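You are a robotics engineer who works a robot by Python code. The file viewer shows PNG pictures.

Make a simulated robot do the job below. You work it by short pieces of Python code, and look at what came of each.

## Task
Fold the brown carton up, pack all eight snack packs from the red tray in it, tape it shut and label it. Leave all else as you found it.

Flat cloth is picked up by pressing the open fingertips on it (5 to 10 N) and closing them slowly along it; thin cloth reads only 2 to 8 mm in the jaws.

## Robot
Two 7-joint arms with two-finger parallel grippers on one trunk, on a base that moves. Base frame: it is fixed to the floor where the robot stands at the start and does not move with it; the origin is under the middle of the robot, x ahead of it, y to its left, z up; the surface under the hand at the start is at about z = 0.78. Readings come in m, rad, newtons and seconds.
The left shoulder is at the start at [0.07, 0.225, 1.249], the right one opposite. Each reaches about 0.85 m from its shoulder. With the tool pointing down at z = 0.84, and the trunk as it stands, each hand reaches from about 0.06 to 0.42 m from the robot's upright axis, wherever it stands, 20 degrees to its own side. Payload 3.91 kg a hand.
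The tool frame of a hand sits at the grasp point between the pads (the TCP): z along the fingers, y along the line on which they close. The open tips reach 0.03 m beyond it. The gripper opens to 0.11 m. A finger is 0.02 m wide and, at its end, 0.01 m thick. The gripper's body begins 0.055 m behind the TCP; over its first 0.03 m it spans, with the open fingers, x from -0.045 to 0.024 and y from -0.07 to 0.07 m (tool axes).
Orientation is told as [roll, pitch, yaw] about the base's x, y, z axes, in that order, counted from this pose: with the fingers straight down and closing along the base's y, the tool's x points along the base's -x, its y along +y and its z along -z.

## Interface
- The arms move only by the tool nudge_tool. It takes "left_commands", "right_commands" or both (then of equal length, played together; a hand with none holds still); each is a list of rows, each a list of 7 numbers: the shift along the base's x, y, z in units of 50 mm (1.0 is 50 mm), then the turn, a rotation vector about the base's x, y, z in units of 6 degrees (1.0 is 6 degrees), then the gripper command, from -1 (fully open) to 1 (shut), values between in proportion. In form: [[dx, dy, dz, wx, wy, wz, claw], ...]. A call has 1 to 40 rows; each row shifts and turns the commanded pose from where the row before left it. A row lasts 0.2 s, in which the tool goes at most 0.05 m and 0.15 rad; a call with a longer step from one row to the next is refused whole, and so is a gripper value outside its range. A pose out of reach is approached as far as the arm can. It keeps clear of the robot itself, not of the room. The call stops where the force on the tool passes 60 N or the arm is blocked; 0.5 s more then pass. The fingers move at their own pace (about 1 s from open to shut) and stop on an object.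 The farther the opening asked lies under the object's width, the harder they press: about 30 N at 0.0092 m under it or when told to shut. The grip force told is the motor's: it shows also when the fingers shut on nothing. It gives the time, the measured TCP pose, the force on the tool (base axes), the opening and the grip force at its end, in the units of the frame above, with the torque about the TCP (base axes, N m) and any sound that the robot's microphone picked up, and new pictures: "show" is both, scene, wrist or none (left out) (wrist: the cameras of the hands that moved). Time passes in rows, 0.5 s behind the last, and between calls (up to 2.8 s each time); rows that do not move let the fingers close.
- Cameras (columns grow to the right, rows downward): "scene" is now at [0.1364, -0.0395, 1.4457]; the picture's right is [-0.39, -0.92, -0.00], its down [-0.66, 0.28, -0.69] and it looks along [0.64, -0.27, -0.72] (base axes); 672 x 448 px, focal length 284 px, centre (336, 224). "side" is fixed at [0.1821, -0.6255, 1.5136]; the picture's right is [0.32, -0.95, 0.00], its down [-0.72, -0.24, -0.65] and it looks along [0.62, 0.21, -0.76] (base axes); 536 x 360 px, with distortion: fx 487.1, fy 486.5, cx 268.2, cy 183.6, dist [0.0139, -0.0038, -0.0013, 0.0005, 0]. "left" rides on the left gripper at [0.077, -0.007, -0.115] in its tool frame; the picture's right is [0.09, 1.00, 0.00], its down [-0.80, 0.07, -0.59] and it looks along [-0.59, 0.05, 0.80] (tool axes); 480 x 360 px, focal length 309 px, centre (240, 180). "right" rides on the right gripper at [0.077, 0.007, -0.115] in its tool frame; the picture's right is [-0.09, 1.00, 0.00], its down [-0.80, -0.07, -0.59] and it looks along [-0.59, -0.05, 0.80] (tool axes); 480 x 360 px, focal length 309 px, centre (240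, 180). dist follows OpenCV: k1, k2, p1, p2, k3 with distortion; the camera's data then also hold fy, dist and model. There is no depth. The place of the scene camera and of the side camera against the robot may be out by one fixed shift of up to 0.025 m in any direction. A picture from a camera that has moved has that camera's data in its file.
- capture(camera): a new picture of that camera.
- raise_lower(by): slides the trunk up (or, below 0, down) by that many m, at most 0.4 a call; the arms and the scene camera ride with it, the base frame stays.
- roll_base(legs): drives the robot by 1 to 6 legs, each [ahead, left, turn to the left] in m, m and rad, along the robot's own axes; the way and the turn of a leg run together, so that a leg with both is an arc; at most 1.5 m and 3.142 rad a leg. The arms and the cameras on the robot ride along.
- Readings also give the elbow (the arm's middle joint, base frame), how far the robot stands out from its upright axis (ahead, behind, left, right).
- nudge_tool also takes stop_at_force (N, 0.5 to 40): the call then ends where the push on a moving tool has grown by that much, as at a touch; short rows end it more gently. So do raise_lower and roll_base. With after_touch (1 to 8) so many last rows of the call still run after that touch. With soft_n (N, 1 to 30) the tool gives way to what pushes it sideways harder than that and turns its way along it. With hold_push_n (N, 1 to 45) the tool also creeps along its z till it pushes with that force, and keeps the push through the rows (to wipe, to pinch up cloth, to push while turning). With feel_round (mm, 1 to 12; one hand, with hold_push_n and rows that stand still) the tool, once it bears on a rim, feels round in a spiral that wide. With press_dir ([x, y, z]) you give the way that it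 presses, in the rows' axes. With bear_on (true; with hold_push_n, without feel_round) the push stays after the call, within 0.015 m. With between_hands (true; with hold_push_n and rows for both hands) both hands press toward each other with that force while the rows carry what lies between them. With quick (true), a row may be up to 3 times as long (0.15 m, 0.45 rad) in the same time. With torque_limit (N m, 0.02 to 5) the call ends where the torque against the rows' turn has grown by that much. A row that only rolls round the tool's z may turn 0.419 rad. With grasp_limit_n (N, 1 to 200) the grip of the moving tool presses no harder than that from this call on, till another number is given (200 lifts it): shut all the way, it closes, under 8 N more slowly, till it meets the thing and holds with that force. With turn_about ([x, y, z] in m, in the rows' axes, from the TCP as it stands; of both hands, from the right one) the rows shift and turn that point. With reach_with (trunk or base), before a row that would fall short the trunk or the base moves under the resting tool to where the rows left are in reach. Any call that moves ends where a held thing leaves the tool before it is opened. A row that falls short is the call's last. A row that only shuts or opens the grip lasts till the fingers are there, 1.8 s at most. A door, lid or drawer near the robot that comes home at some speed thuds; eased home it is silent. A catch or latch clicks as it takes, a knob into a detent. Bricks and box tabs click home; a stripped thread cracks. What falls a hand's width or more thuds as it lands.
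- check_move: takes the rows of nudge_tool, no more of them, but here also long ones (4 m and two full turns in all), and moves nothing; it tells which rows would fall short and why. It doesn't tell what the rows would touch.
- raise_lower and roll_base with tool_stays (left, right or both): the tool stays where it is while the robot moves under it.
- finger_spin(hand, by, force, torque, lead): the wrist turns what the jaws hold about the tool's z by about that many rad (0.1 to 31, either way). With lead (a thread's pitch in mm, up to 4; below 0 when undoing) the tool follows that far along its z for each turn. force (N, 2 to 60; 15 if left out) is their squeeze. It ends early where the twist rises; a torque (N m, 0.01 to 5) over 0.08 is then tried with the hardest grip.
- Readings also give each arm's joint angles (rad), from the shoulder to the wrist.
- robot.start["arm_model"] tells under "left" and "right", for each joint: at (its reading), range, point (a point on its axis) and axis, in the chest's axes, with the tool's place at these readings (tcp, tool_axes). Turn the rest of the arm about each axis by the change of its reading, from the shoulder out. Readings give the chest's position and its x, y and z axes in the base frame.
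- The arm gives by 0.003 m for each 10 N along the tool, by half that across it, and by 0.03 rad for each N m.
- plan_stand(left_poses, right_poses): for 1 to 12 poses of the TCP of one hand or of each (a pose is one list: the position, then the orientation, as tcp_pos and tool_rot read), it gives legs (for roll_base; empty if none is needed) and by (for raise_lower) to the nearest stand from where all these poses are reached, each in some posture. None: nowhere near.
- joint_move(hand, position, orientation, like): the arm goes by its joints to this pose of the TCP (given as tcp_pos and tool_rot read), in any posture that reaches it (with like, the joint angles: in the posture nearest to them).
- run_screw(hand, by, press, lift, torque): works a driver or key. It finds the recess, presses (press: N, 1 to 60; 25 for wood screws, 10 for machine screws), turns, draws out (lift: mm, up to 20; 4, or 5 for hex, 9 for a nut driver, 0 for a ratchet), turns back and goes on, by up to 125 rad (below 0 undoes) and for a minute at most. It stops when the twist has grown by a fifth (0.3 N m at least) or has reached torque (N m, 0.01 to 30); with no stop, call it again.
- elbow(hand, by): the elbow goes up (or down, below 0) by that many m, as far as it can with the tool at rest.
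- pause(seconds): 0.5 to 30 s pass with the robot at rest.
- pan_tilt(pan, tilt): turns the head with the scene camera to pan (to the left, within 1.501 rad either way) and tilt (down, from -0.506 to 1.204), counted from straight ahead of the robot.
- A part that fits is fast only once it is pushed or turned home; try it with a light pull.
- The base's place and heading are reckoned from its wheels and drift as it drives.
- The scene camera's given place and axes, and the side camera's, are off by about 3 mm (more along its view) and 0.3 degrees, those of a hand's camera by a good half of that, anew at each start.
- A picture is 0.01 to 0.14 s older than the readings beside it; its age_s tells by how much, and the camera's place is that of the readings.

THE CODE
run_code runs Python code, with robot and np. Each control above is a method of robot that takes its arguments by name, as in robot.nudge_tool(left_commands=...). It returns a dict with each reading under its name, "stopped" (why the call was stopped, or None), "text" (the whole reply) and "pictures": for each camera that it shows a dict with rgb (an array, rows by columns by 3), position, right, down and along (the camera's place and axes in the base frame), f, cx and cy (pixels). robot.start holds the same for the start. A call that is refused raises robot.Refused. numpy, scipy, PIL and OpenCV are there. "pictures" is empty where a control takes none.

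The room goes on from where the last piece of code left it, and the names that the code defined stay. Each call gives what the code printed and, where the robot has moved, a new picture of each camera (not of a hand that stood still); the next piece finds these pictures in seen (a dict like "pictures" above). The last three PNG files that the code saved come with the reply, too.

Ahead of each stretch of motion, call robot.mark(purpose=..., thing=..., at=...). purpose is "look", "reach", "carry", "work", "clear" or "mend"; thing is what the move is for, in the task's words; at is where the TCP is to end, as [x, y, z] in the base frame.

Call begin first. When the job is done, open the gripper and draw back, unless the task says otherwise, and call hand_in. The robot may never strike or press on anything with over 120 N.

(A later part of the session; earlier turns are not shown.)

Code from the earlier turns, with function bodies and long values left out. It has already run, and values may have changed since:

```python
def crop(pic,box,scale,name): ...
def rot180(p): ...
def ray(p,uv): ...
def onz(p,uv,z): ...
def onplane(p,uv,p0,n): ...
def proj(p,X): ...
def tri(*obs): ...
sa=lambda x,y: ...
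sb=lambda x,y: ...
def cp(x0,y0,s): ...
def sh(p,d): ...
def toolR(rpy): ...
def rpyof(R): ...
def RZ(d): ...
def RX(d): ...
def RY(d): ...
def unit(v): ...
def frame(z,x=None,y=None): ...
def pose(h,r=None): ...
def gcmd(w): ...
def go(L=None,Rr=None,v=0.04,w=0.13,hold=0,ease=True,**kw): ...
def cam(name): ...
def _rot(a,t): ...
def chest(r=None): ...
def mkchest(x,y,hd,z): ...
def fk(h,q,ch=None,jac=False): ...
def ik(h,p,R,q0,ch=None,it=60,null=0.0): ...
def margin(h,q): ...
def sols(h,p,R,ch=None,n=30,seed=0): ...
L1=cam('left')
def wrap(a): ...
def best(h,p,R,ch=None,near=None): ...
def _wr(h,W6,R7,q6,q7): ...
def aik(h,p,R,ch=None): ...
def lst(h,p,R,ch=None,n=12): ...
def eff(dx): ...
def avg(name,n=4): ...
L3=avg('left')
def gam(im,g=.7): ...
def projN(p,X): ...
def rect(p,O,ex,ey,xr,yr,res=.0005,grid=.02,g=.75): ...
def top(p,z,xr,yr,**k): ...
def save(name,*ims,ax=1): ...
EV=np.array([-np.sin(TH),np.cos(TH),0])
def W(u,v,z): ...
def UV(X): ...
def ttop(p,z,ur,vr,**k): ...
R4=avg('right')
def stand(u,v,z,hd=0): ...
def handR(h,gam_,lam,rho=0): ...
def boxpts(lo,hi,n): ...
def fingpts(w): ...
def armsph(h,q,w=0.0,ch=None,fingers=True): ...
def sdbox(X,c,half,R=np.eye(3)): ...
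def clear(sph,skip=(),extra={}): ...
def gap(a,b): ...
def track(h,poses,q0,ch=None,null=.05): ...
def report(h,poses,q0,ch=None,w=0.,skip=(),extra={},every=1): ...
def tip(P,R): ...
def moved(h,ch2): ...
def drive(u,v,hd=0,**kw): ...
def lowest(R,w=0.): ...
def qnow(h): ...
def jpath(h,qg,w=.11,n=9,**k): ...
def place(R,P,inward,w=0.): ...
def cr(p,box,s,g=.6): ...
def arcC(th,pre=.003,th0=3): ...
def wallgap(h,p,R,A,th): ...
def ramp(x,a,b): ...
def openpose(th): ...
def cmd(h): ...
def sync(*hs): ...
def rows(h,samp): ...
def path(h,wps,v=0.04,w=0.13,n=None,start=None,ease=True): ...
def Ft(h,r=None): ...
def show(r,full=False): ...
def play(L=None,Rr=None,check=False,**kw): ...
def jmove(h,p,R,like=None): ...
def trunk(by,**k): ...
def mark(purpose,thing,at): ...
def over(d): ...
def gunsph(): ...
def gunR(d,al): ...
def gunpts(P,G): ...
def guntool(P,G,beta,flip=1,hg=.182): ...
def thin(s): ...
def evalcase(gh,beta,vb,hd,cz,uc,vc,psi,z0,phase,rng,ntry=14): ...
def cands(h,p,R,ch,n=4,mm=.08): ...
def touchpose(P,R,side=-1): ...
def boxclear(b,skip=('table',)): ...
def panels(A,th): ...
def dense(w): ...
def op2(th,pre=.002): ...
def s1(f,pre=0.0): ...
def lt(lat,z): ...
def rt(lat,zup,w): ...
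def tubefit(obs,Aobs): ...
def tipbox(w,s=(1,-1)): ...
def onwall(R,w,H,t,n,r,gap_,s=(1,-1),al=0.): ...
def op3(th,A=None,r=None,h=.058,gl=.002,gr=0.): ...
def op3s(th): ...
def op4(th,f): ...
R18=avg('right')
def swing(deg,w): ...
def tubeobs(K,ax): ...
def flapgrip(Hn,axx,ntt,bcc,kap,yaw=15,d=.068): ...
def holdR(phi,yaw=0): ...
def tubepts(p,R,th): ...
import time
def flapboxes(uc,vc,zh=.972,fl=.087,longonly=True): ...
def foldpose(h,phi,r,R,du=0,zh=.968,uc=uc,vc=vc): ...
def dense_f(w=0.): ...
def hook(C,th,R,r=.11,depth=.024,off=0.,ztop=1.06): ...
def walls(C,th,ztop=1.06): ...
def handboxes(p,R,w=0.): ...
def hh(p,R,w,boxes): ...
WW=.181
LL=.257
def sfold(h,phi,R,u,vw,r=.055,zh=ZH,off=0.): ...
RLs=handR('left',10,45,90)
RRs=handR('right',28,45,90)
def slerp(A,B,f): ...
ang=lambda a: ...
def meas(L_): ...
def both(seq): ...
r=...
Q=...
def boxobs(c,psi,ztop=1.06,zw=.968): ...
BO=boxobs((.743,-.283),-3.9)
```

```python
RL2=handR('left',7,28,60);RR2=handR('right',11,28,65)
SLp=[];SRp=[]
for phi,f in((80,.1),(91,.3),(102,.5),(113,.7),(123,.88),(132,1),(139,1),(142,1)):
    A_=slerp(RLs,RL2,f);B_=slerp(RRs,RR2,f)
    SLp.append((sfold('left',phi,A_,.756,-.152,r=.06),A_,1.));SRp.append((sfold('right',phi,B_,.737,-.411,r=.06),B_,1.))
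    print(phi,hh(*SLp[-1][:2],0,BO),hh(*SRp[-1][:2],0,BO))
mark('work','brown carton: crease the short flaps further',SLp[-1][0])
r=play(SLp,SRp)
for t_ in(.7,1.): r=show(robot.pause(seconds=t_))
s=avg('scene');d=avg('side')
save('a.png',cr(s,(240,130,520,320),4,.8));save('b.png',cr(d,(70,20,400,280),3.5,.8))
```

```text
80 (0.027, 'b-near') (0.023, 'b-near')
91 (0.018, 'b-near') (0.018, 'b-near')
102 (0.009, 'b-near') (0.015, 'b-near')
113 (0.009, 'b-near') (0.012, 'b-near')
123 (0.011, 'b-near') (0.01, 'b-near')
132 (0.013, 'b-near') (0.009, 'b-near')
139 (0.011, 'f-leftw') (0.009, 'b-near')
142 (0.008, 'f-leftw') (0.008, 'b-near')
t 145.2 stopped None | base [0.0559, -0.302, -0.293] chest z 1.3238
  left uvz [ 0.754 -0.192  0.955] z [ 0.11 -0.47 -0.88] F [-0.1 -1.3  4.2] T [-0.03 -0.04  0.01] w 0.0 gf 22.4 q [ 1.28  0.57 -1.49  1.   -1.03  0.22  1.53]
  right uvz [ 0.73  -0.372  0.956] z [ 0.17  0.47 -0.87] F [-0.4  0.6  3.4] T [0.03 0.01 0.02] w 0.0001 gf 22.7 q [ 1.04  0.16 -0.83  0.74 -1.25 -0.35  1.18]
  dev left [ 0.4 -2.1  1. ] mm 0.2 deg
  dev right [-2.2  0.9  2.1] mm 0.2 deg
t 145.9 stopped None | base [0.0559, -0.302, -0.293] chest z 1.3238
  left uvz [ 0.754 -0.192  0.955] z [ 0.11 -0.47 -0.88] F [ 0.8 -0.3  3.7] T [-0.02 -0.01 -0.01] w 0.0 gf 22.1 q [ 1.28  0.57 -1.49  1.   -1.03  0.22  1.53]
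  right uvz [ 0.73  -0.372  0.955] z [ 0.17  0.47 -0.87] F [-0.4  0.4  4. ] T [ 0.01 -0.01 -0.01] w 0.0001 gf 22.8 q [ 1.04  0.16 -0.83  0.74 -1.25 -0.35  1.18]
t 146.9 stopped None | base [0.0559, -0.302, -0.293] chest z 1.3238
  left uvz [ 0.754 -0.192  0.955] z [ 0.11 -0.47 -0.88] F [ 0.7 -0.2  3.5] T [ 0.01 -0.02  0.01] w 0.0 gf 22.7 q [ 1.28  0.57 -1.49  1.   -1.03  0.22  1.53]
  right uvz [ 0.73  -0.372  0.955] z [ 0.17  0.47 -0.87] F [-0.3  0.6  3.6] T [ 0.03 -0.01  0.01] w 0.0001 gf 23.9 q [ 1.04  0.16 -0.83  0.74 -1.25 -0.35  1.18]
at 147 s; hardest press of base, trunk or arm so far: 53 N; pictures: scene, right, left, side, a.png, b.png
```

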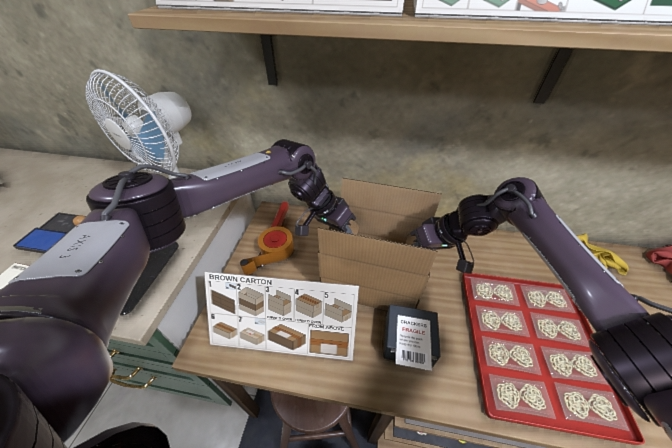

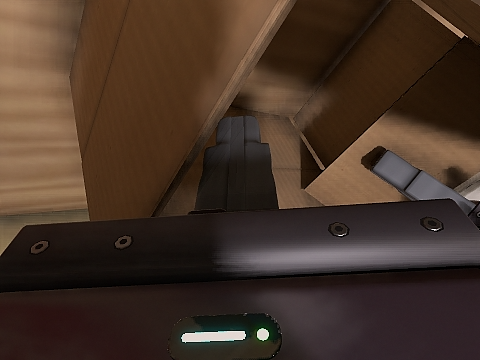

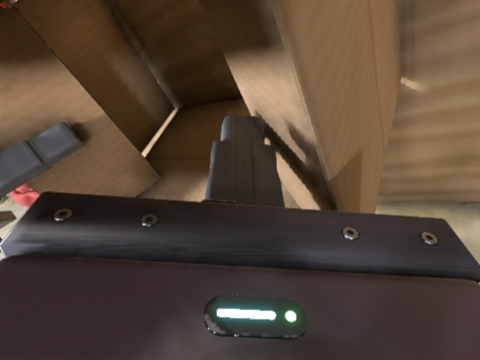

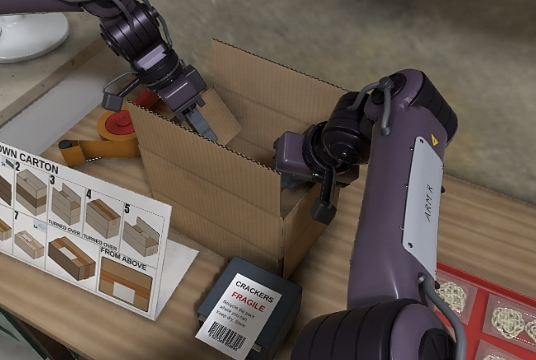

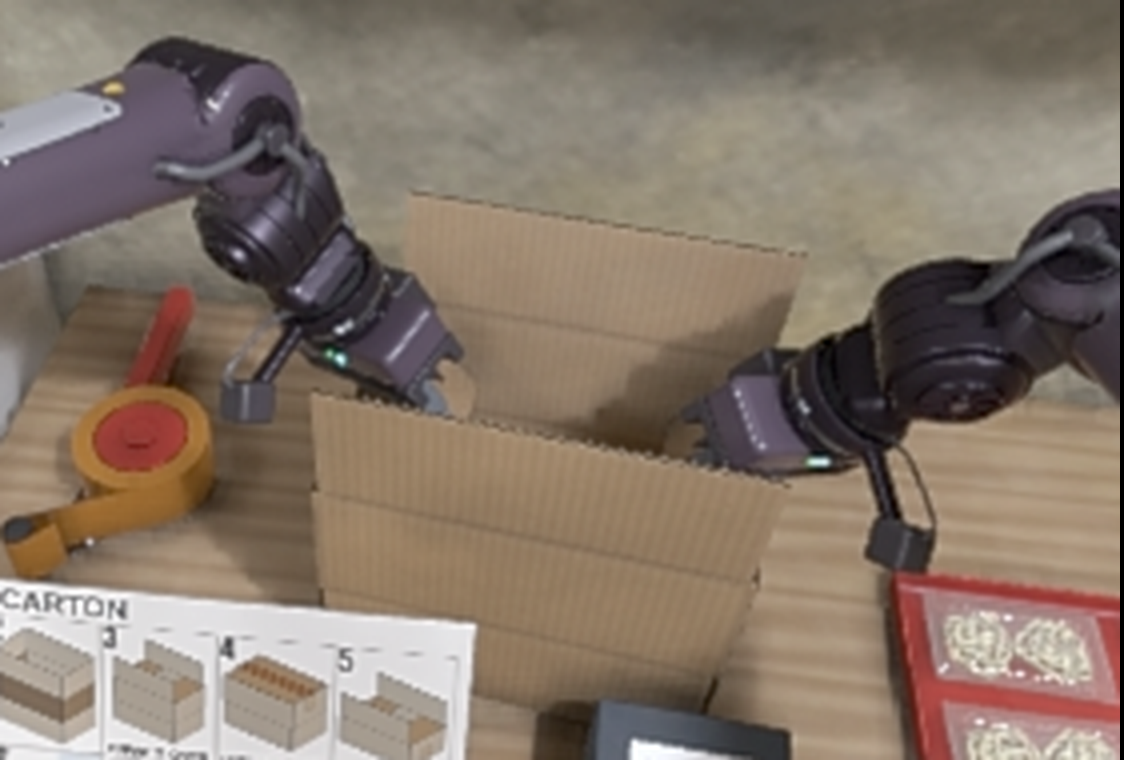

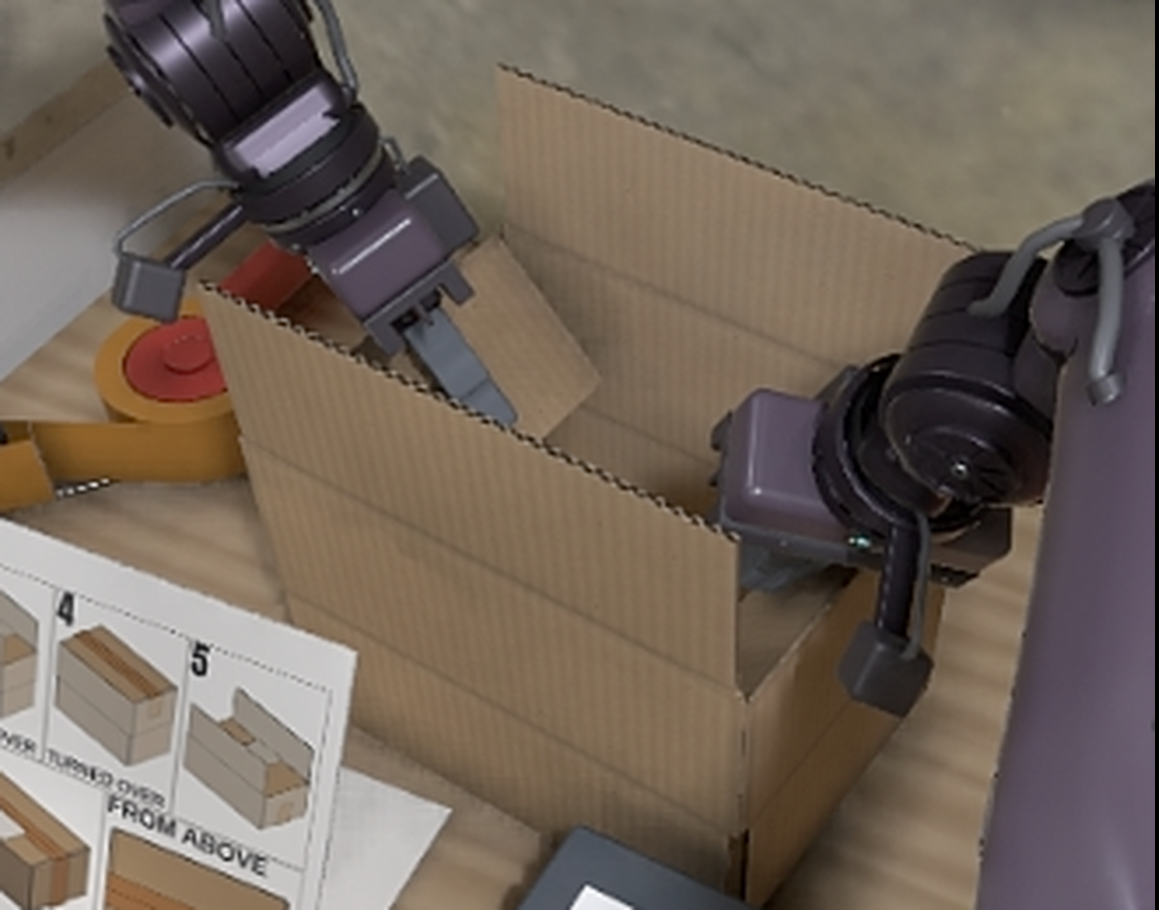

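```python
SLp=[];SRp=[]
for phi in(132,116,98,80,62):
    SLp.append((sfold('left',phi,RL2,.756,-.152,r=.06),RL2,1.));SRp.append((sfold('right',phi,RR2,.737,-.411,r=.06),RR2,1.))
mark('clear','brown carton: short flaps',SLp[-1][0])
r=play(SLp,SRp)
s=avg('scene');d=avg('side')
save('a.png',cr(s,(240,130,520,320),4,.8));save('b.png',cr(d,(70,20,400,280),3.5,.8))
```

```text
t 148.8 stopped None | base [0.0559, -0.302, -0.293] chest z 1.3264
  left uvz [ 0.753 -0.19   1.025] z [ 0.11 -0.47 -0.88] F [ 0.6 -1.4  0.9] T [ 0.   -0.02 -0.02] w 0.0 gf 22.6 q [ 1.37  0.63 -1.43  1.11 -1.16  0.2   1.6 ]
  right uvz [ 0.731 -0.374  1.025] z [ 0.17  0.47 -0.87] F [-0.1 -0.2  0. ] T [-0.02 -0.02  0.02] w 0.0001 gf 23.2 q [ 1.13  0.2  -0.82  0.87 -1.38 -0.34  1.35]
  dev left [-0.1 -0.5 -0. ] mm 0.2 deg
  dev right [-1.4  0.3 -0.6] mm 0.3 deg
at 149 s; hardest press of base, trunk or arm so far: 53 N; pictures: scene, right, left, side, a.png, b.png
```

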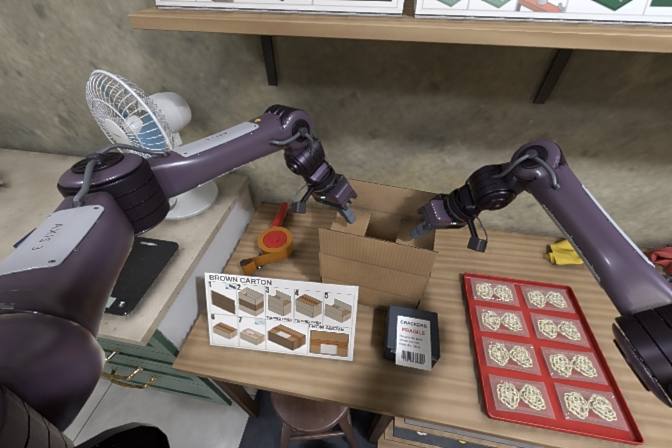

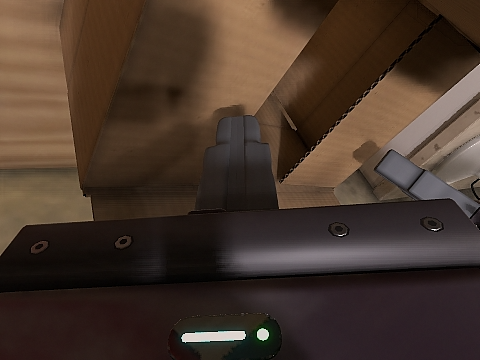

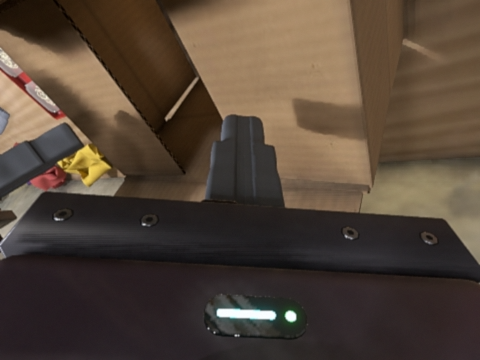

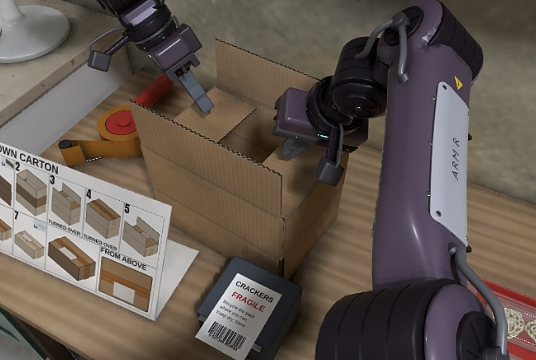

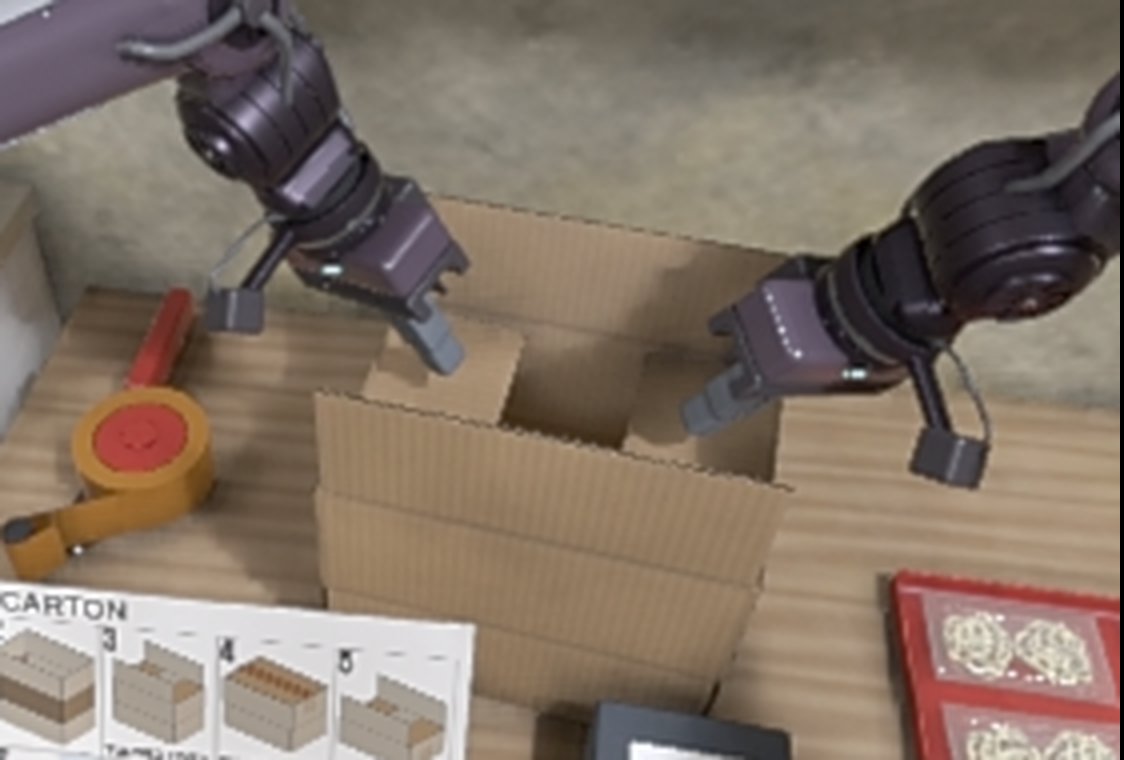

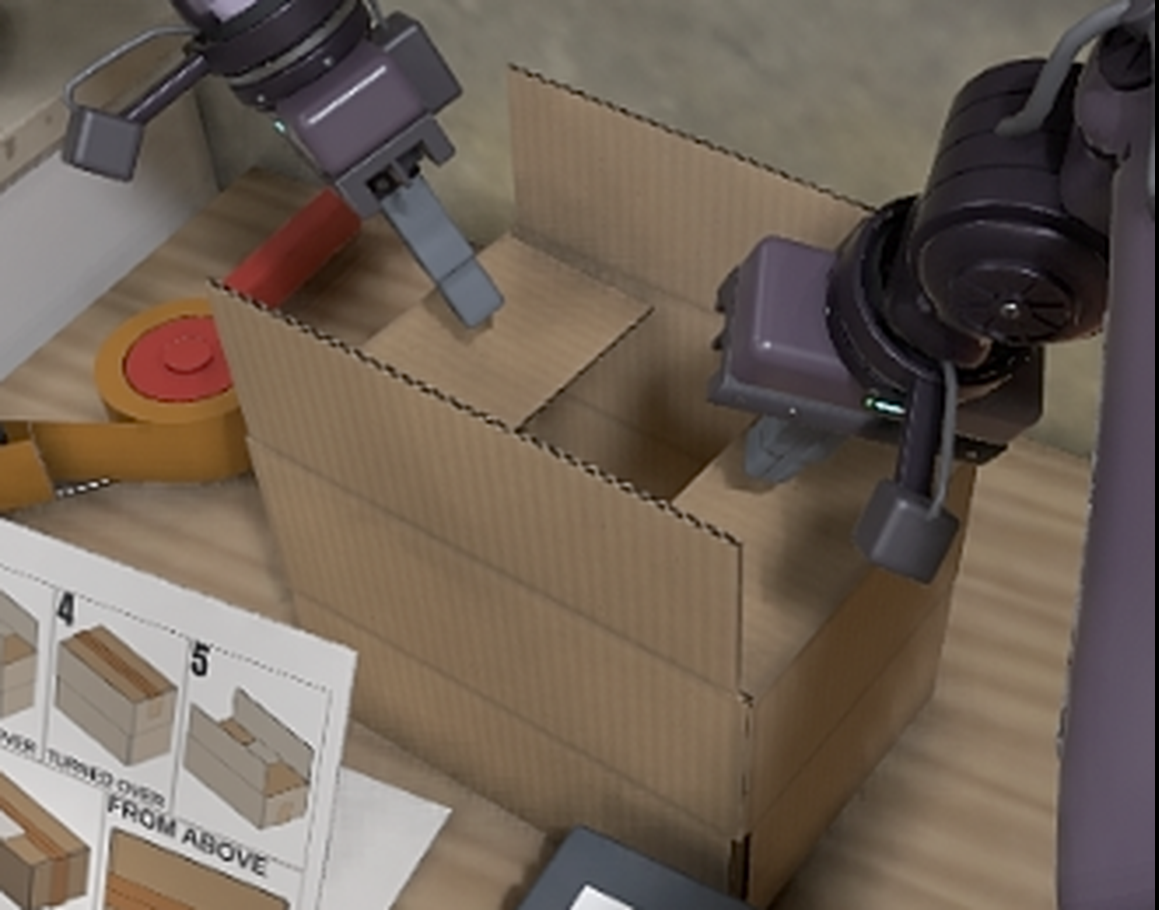

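```python
Q=meas((('A',(315,392),(208,280),1.06),('B',None,(510,65),1.06),('D',(793,490),(741,544),1.06),('Dh',(762,585),(749,702),.971),('Ah',(319,488),(246,437),.971),('Bh',None,(515,232),.971),('LfFar',(524,335),(653,307),.968)))
s8=avg('scene',8);d8=avg('side',8)
save('a.png',cr(s8,(232,192,312,282),10,.8),cr(d8,(50,80,180,175),8,.8))
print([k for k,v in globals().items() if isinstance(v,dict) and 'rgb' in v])
```

```text
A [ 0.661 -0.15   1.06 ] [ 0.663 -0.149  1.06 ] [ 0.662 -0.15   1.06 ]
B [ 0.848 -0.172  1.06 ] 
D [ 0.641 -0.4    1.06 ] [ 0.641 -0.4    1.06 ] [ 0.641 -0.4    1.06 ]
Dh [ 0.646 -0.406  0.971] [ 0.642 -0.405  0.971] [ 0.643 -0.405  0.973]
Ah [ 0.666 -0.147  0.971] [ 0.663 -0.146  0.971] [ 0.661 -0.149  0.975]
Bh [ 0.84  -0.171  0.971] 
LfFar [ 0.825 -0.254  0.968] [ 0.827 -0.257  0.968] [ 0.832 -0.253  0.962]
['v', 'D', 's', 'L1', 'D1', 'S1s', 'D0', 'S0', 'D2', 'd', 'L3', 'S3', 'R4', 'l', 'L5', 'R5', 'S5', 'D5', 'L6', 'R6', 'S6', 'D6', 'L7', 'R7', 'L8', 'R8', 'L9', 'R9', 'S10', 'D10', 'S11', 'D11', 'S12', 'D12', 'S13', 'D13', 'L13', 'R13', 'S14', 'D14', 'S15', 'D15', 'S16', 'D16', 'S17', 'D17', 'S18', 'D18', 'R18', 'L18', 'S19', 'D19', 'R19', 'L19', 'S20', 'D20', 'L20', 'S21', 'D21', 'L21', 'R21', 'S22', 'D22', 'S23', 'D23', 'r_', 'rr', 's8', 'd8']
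at 149 s; hardest press of base, trunk or arm so far: 53 N; pictures: a.png
```

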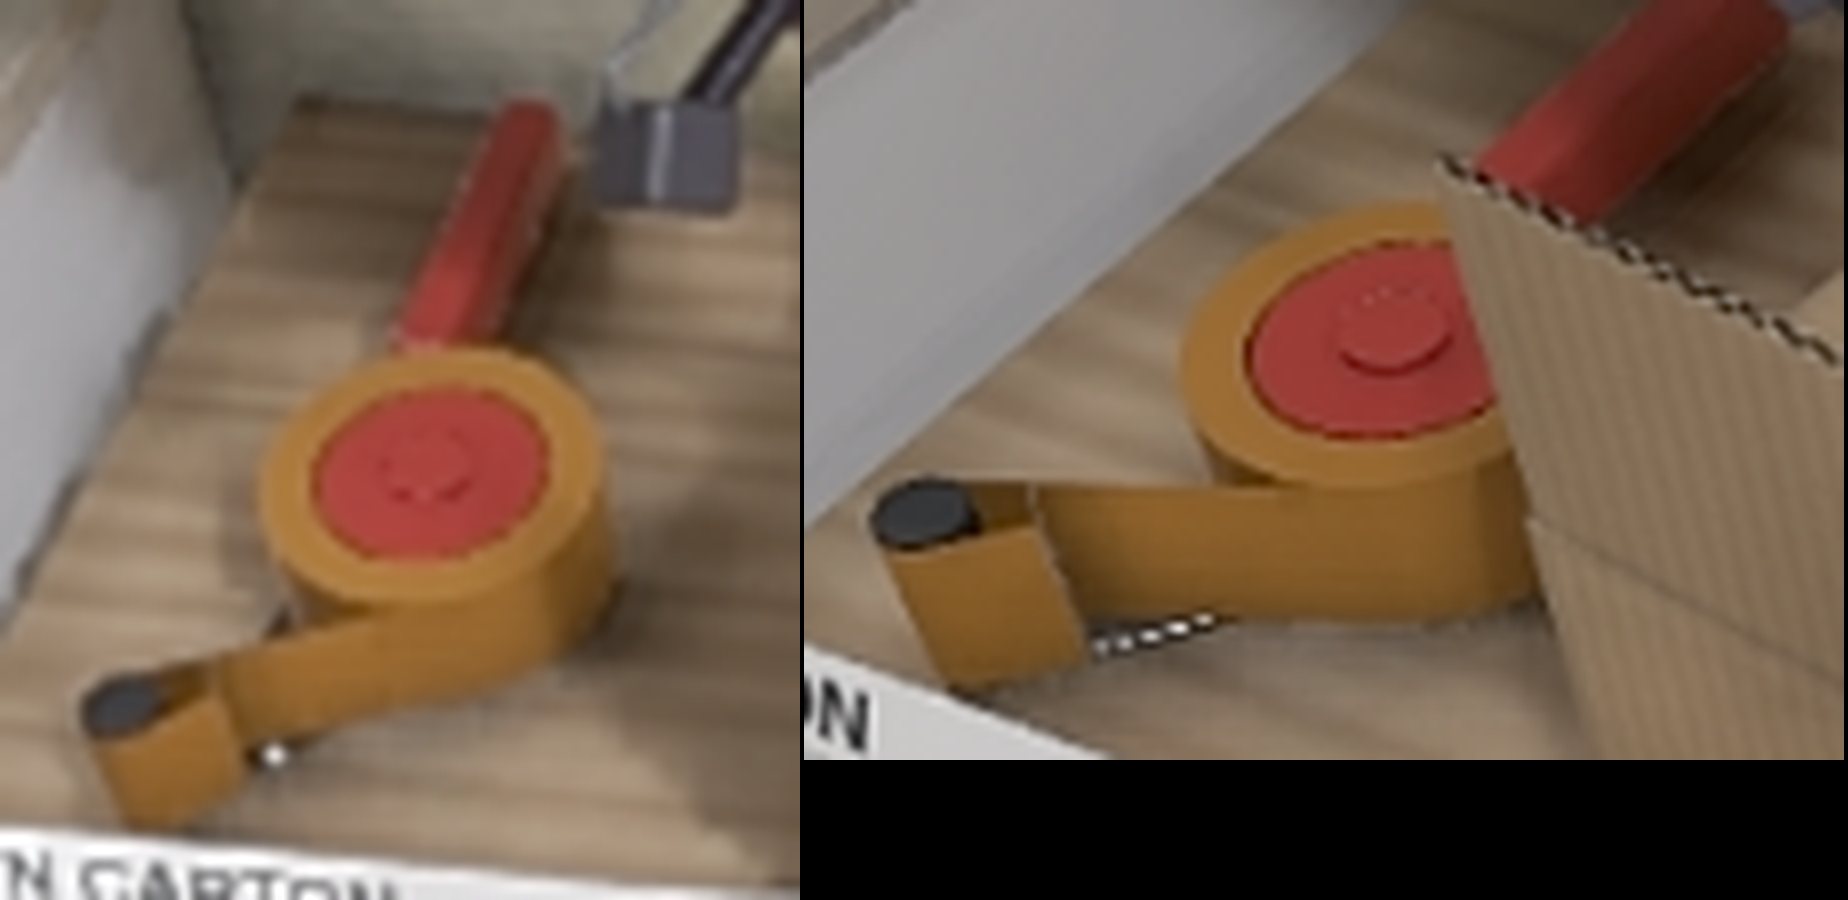

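```python
Pg=np.array([.697,-.033,.81])
ims=[]
for k in['L1','L3','L5','L6','L7','L8','L9','L13','L18','L19','L20','L21','R4','R5','R6','R7','R8','R9','R13','R18','R19','R21']:
    p=globals()[k];X=Pg-p['position']
    if X@p['along']>0:
        uv=proj(p,Pg);print(k,uv.round(),round(np.linalg.norm(X),2),UV(p['position']))
save('a.png',ttop(s8,.832,(.64,1.0),(-.06,.16),res=.0004,grid=.02),ttop(d8,.832,(.64,1.0),(-.06,.16),res=.0004,grid=.02))
```

```text
L1 [228. 213.] 0.49 [0.363 0.022 1.173]
L3 [136.  56.] 0.44 [0.437 0.103 1.173]
L5 [472.  10.] 0.53 [ 0.556 -0.264  1.173]
L6 [ -88. -377.] 0.31 [0.737 0.053 1.111]
L7 [-318. -671.] 0.17 [0.736 0.054 0.972]
L8 [-1773. -2990.] 0.14 [0.749 0.024 0.915]
L9 [-1536. -2682.] 0.14 [0.748 0.023 0.914]
R4 [136. 256.] 0.7 [ 0.434 -0.403  1.237]
R5 [238. 343.] 0.98 [ 0.464 -0.76   1.235]
R6 [351. 369.] 0.78 [ 0.784 -0.617  1.115]
R7 [327. 445.] 0.74 [ 0.783 -0.617  0.974]
R8 [323. 501.] 0.71 [ 0.795 -0.605  0.913]
R9 [325. 510.] 0.7 [ 0.792 -0.594  0.908]
R13 [310. 342.] 0.91 [ 0.784 -0.789  1.01 ]
R18 [296. 222.] 0.71 [ 0.805 -0.6    0.886]
R19 [293. 223.] 0.71 [ 0.805 -0.599  0.887]
R21 [293. 223.] 0.71 [ 0.805 -0.599  0.887]
at 149 s; hardest press of base, trunk or arm so far: 53 N; pictures: a.png
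```

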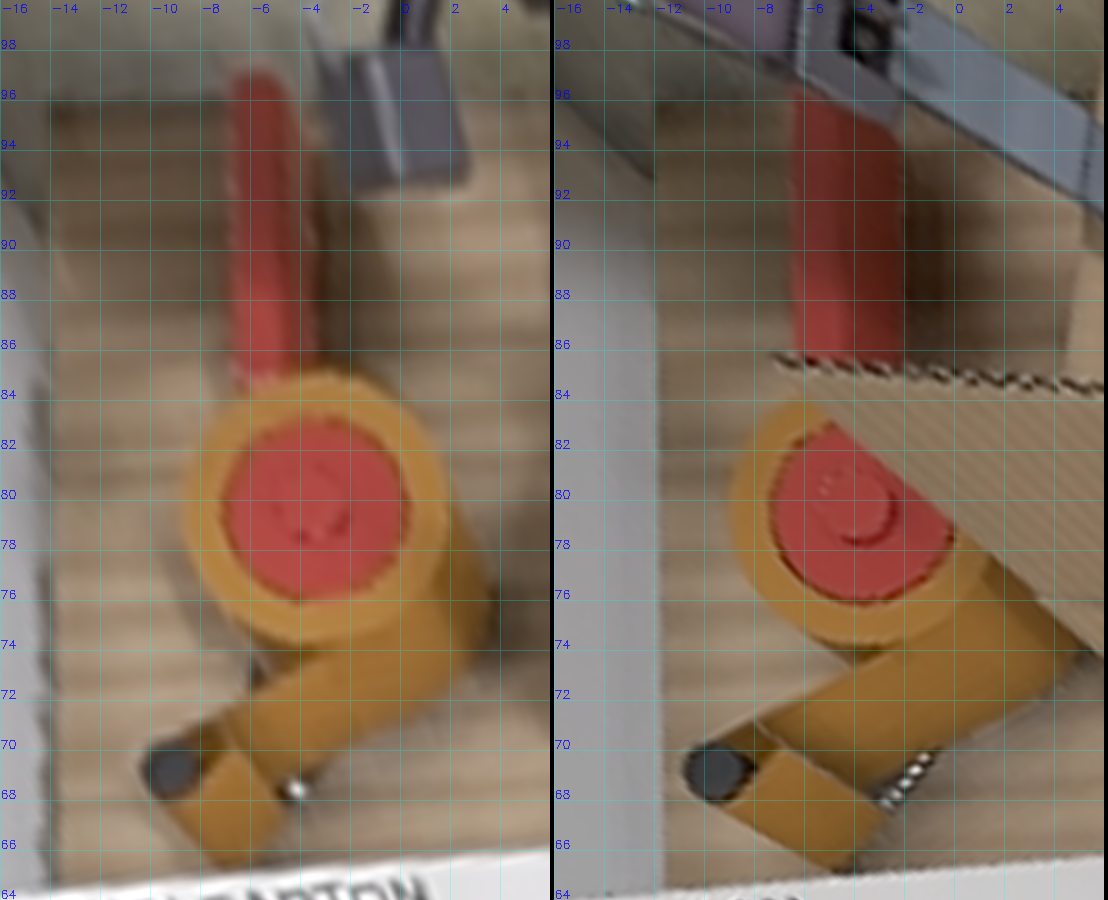

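```python
save('a.png',cr(L1,(190,130,300,250),8,.7),cr(L3,(90,0,210,100),8,.7))
save('b.png',cr(R18,(270,170,370,260),9,.6),cr(R4,(100,210,180,290),10,.6))
save('c.png',ttop(L1,.832,(.64,1.0),(-.04,.14),res=.0004,grid=.02),ttop(L3,.832,(.64,1.0),(-.04,.14),res=.0004,grid=.02))
```

```text
at 149 s; hardest press of base, trunk or arm so far: 53 N; pictures: a.png, b.png, c.png
```

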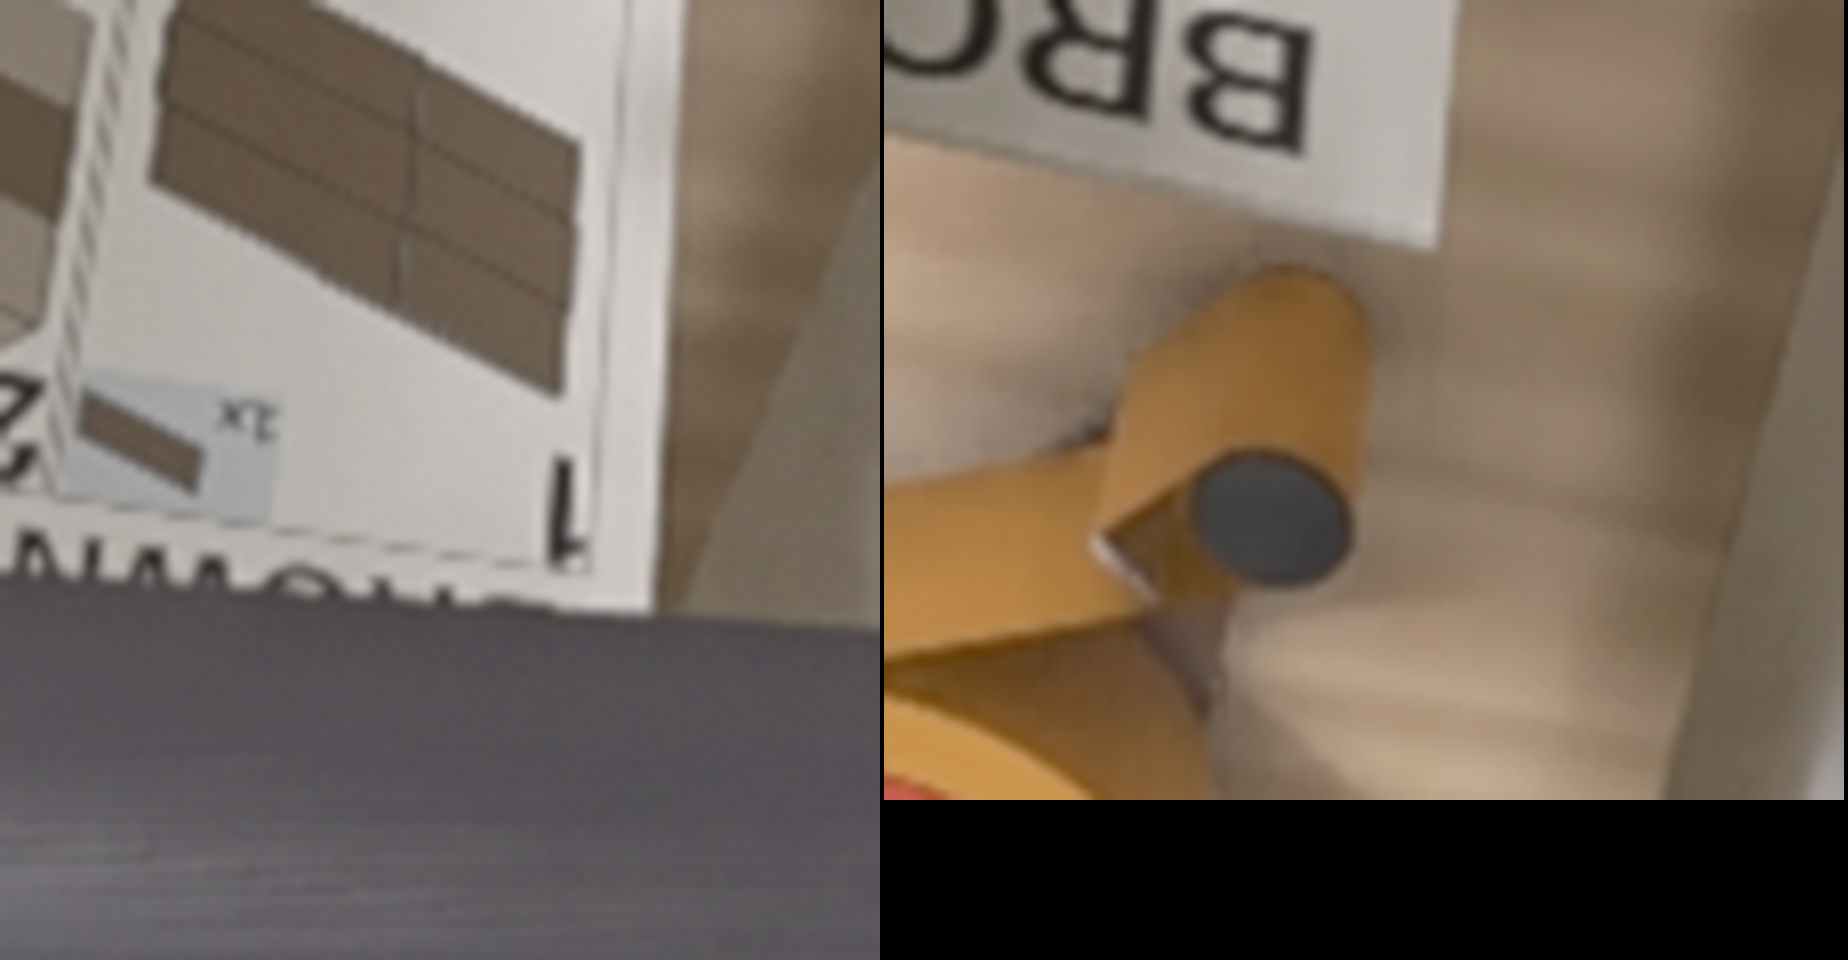

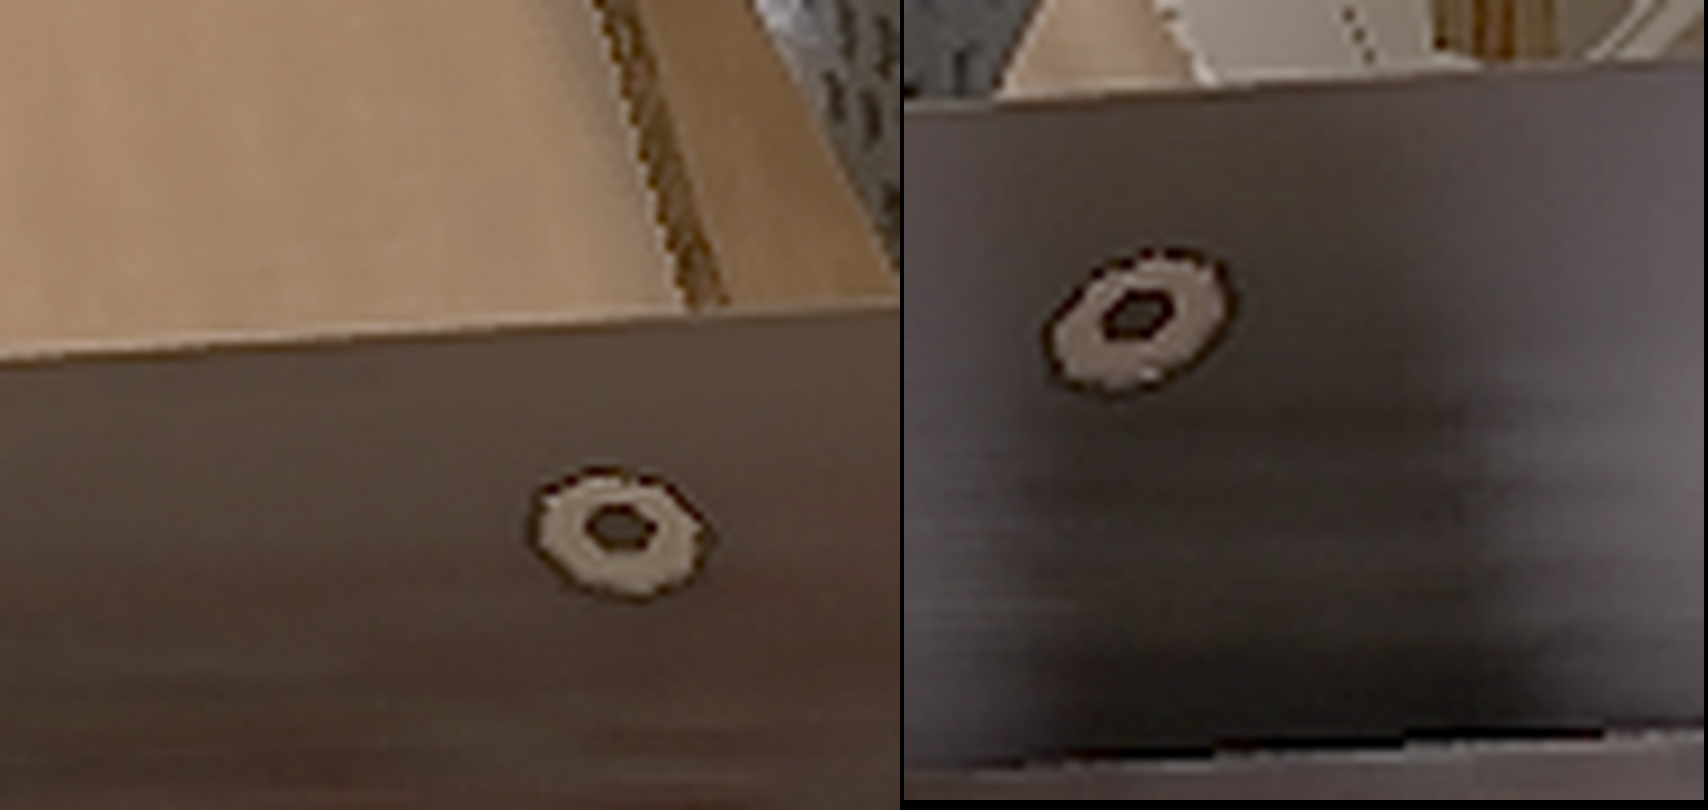

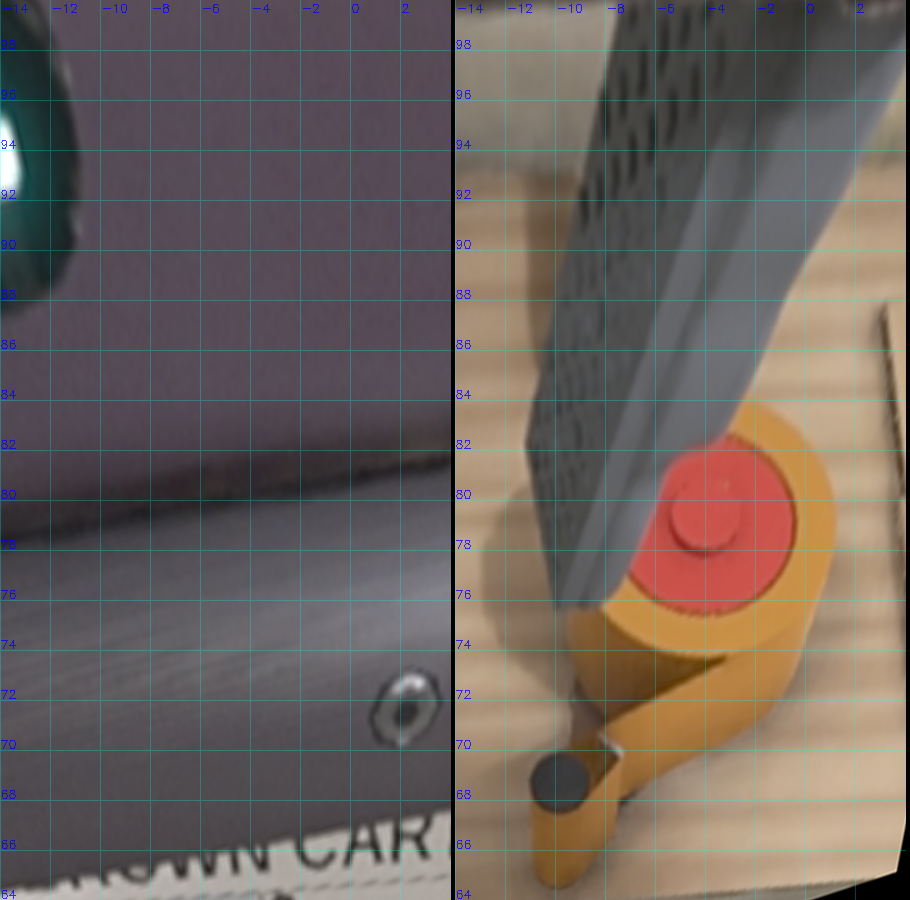

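```python
import os;print(os.cpu_count())
t0=time.time();Q_,m_,E_=aik('left',*pose('left'));print(time.time()-t0,len(m_))
t0=time.time();armsph('left',Q_[0]);print(time.time()-t0)
```

```text
2
0.00898289680480957 27
0.001470327377319336
at 149 s; hardest press of base, trunk or arm so far: 53 N; pictures: none, as the robot has not moved
```

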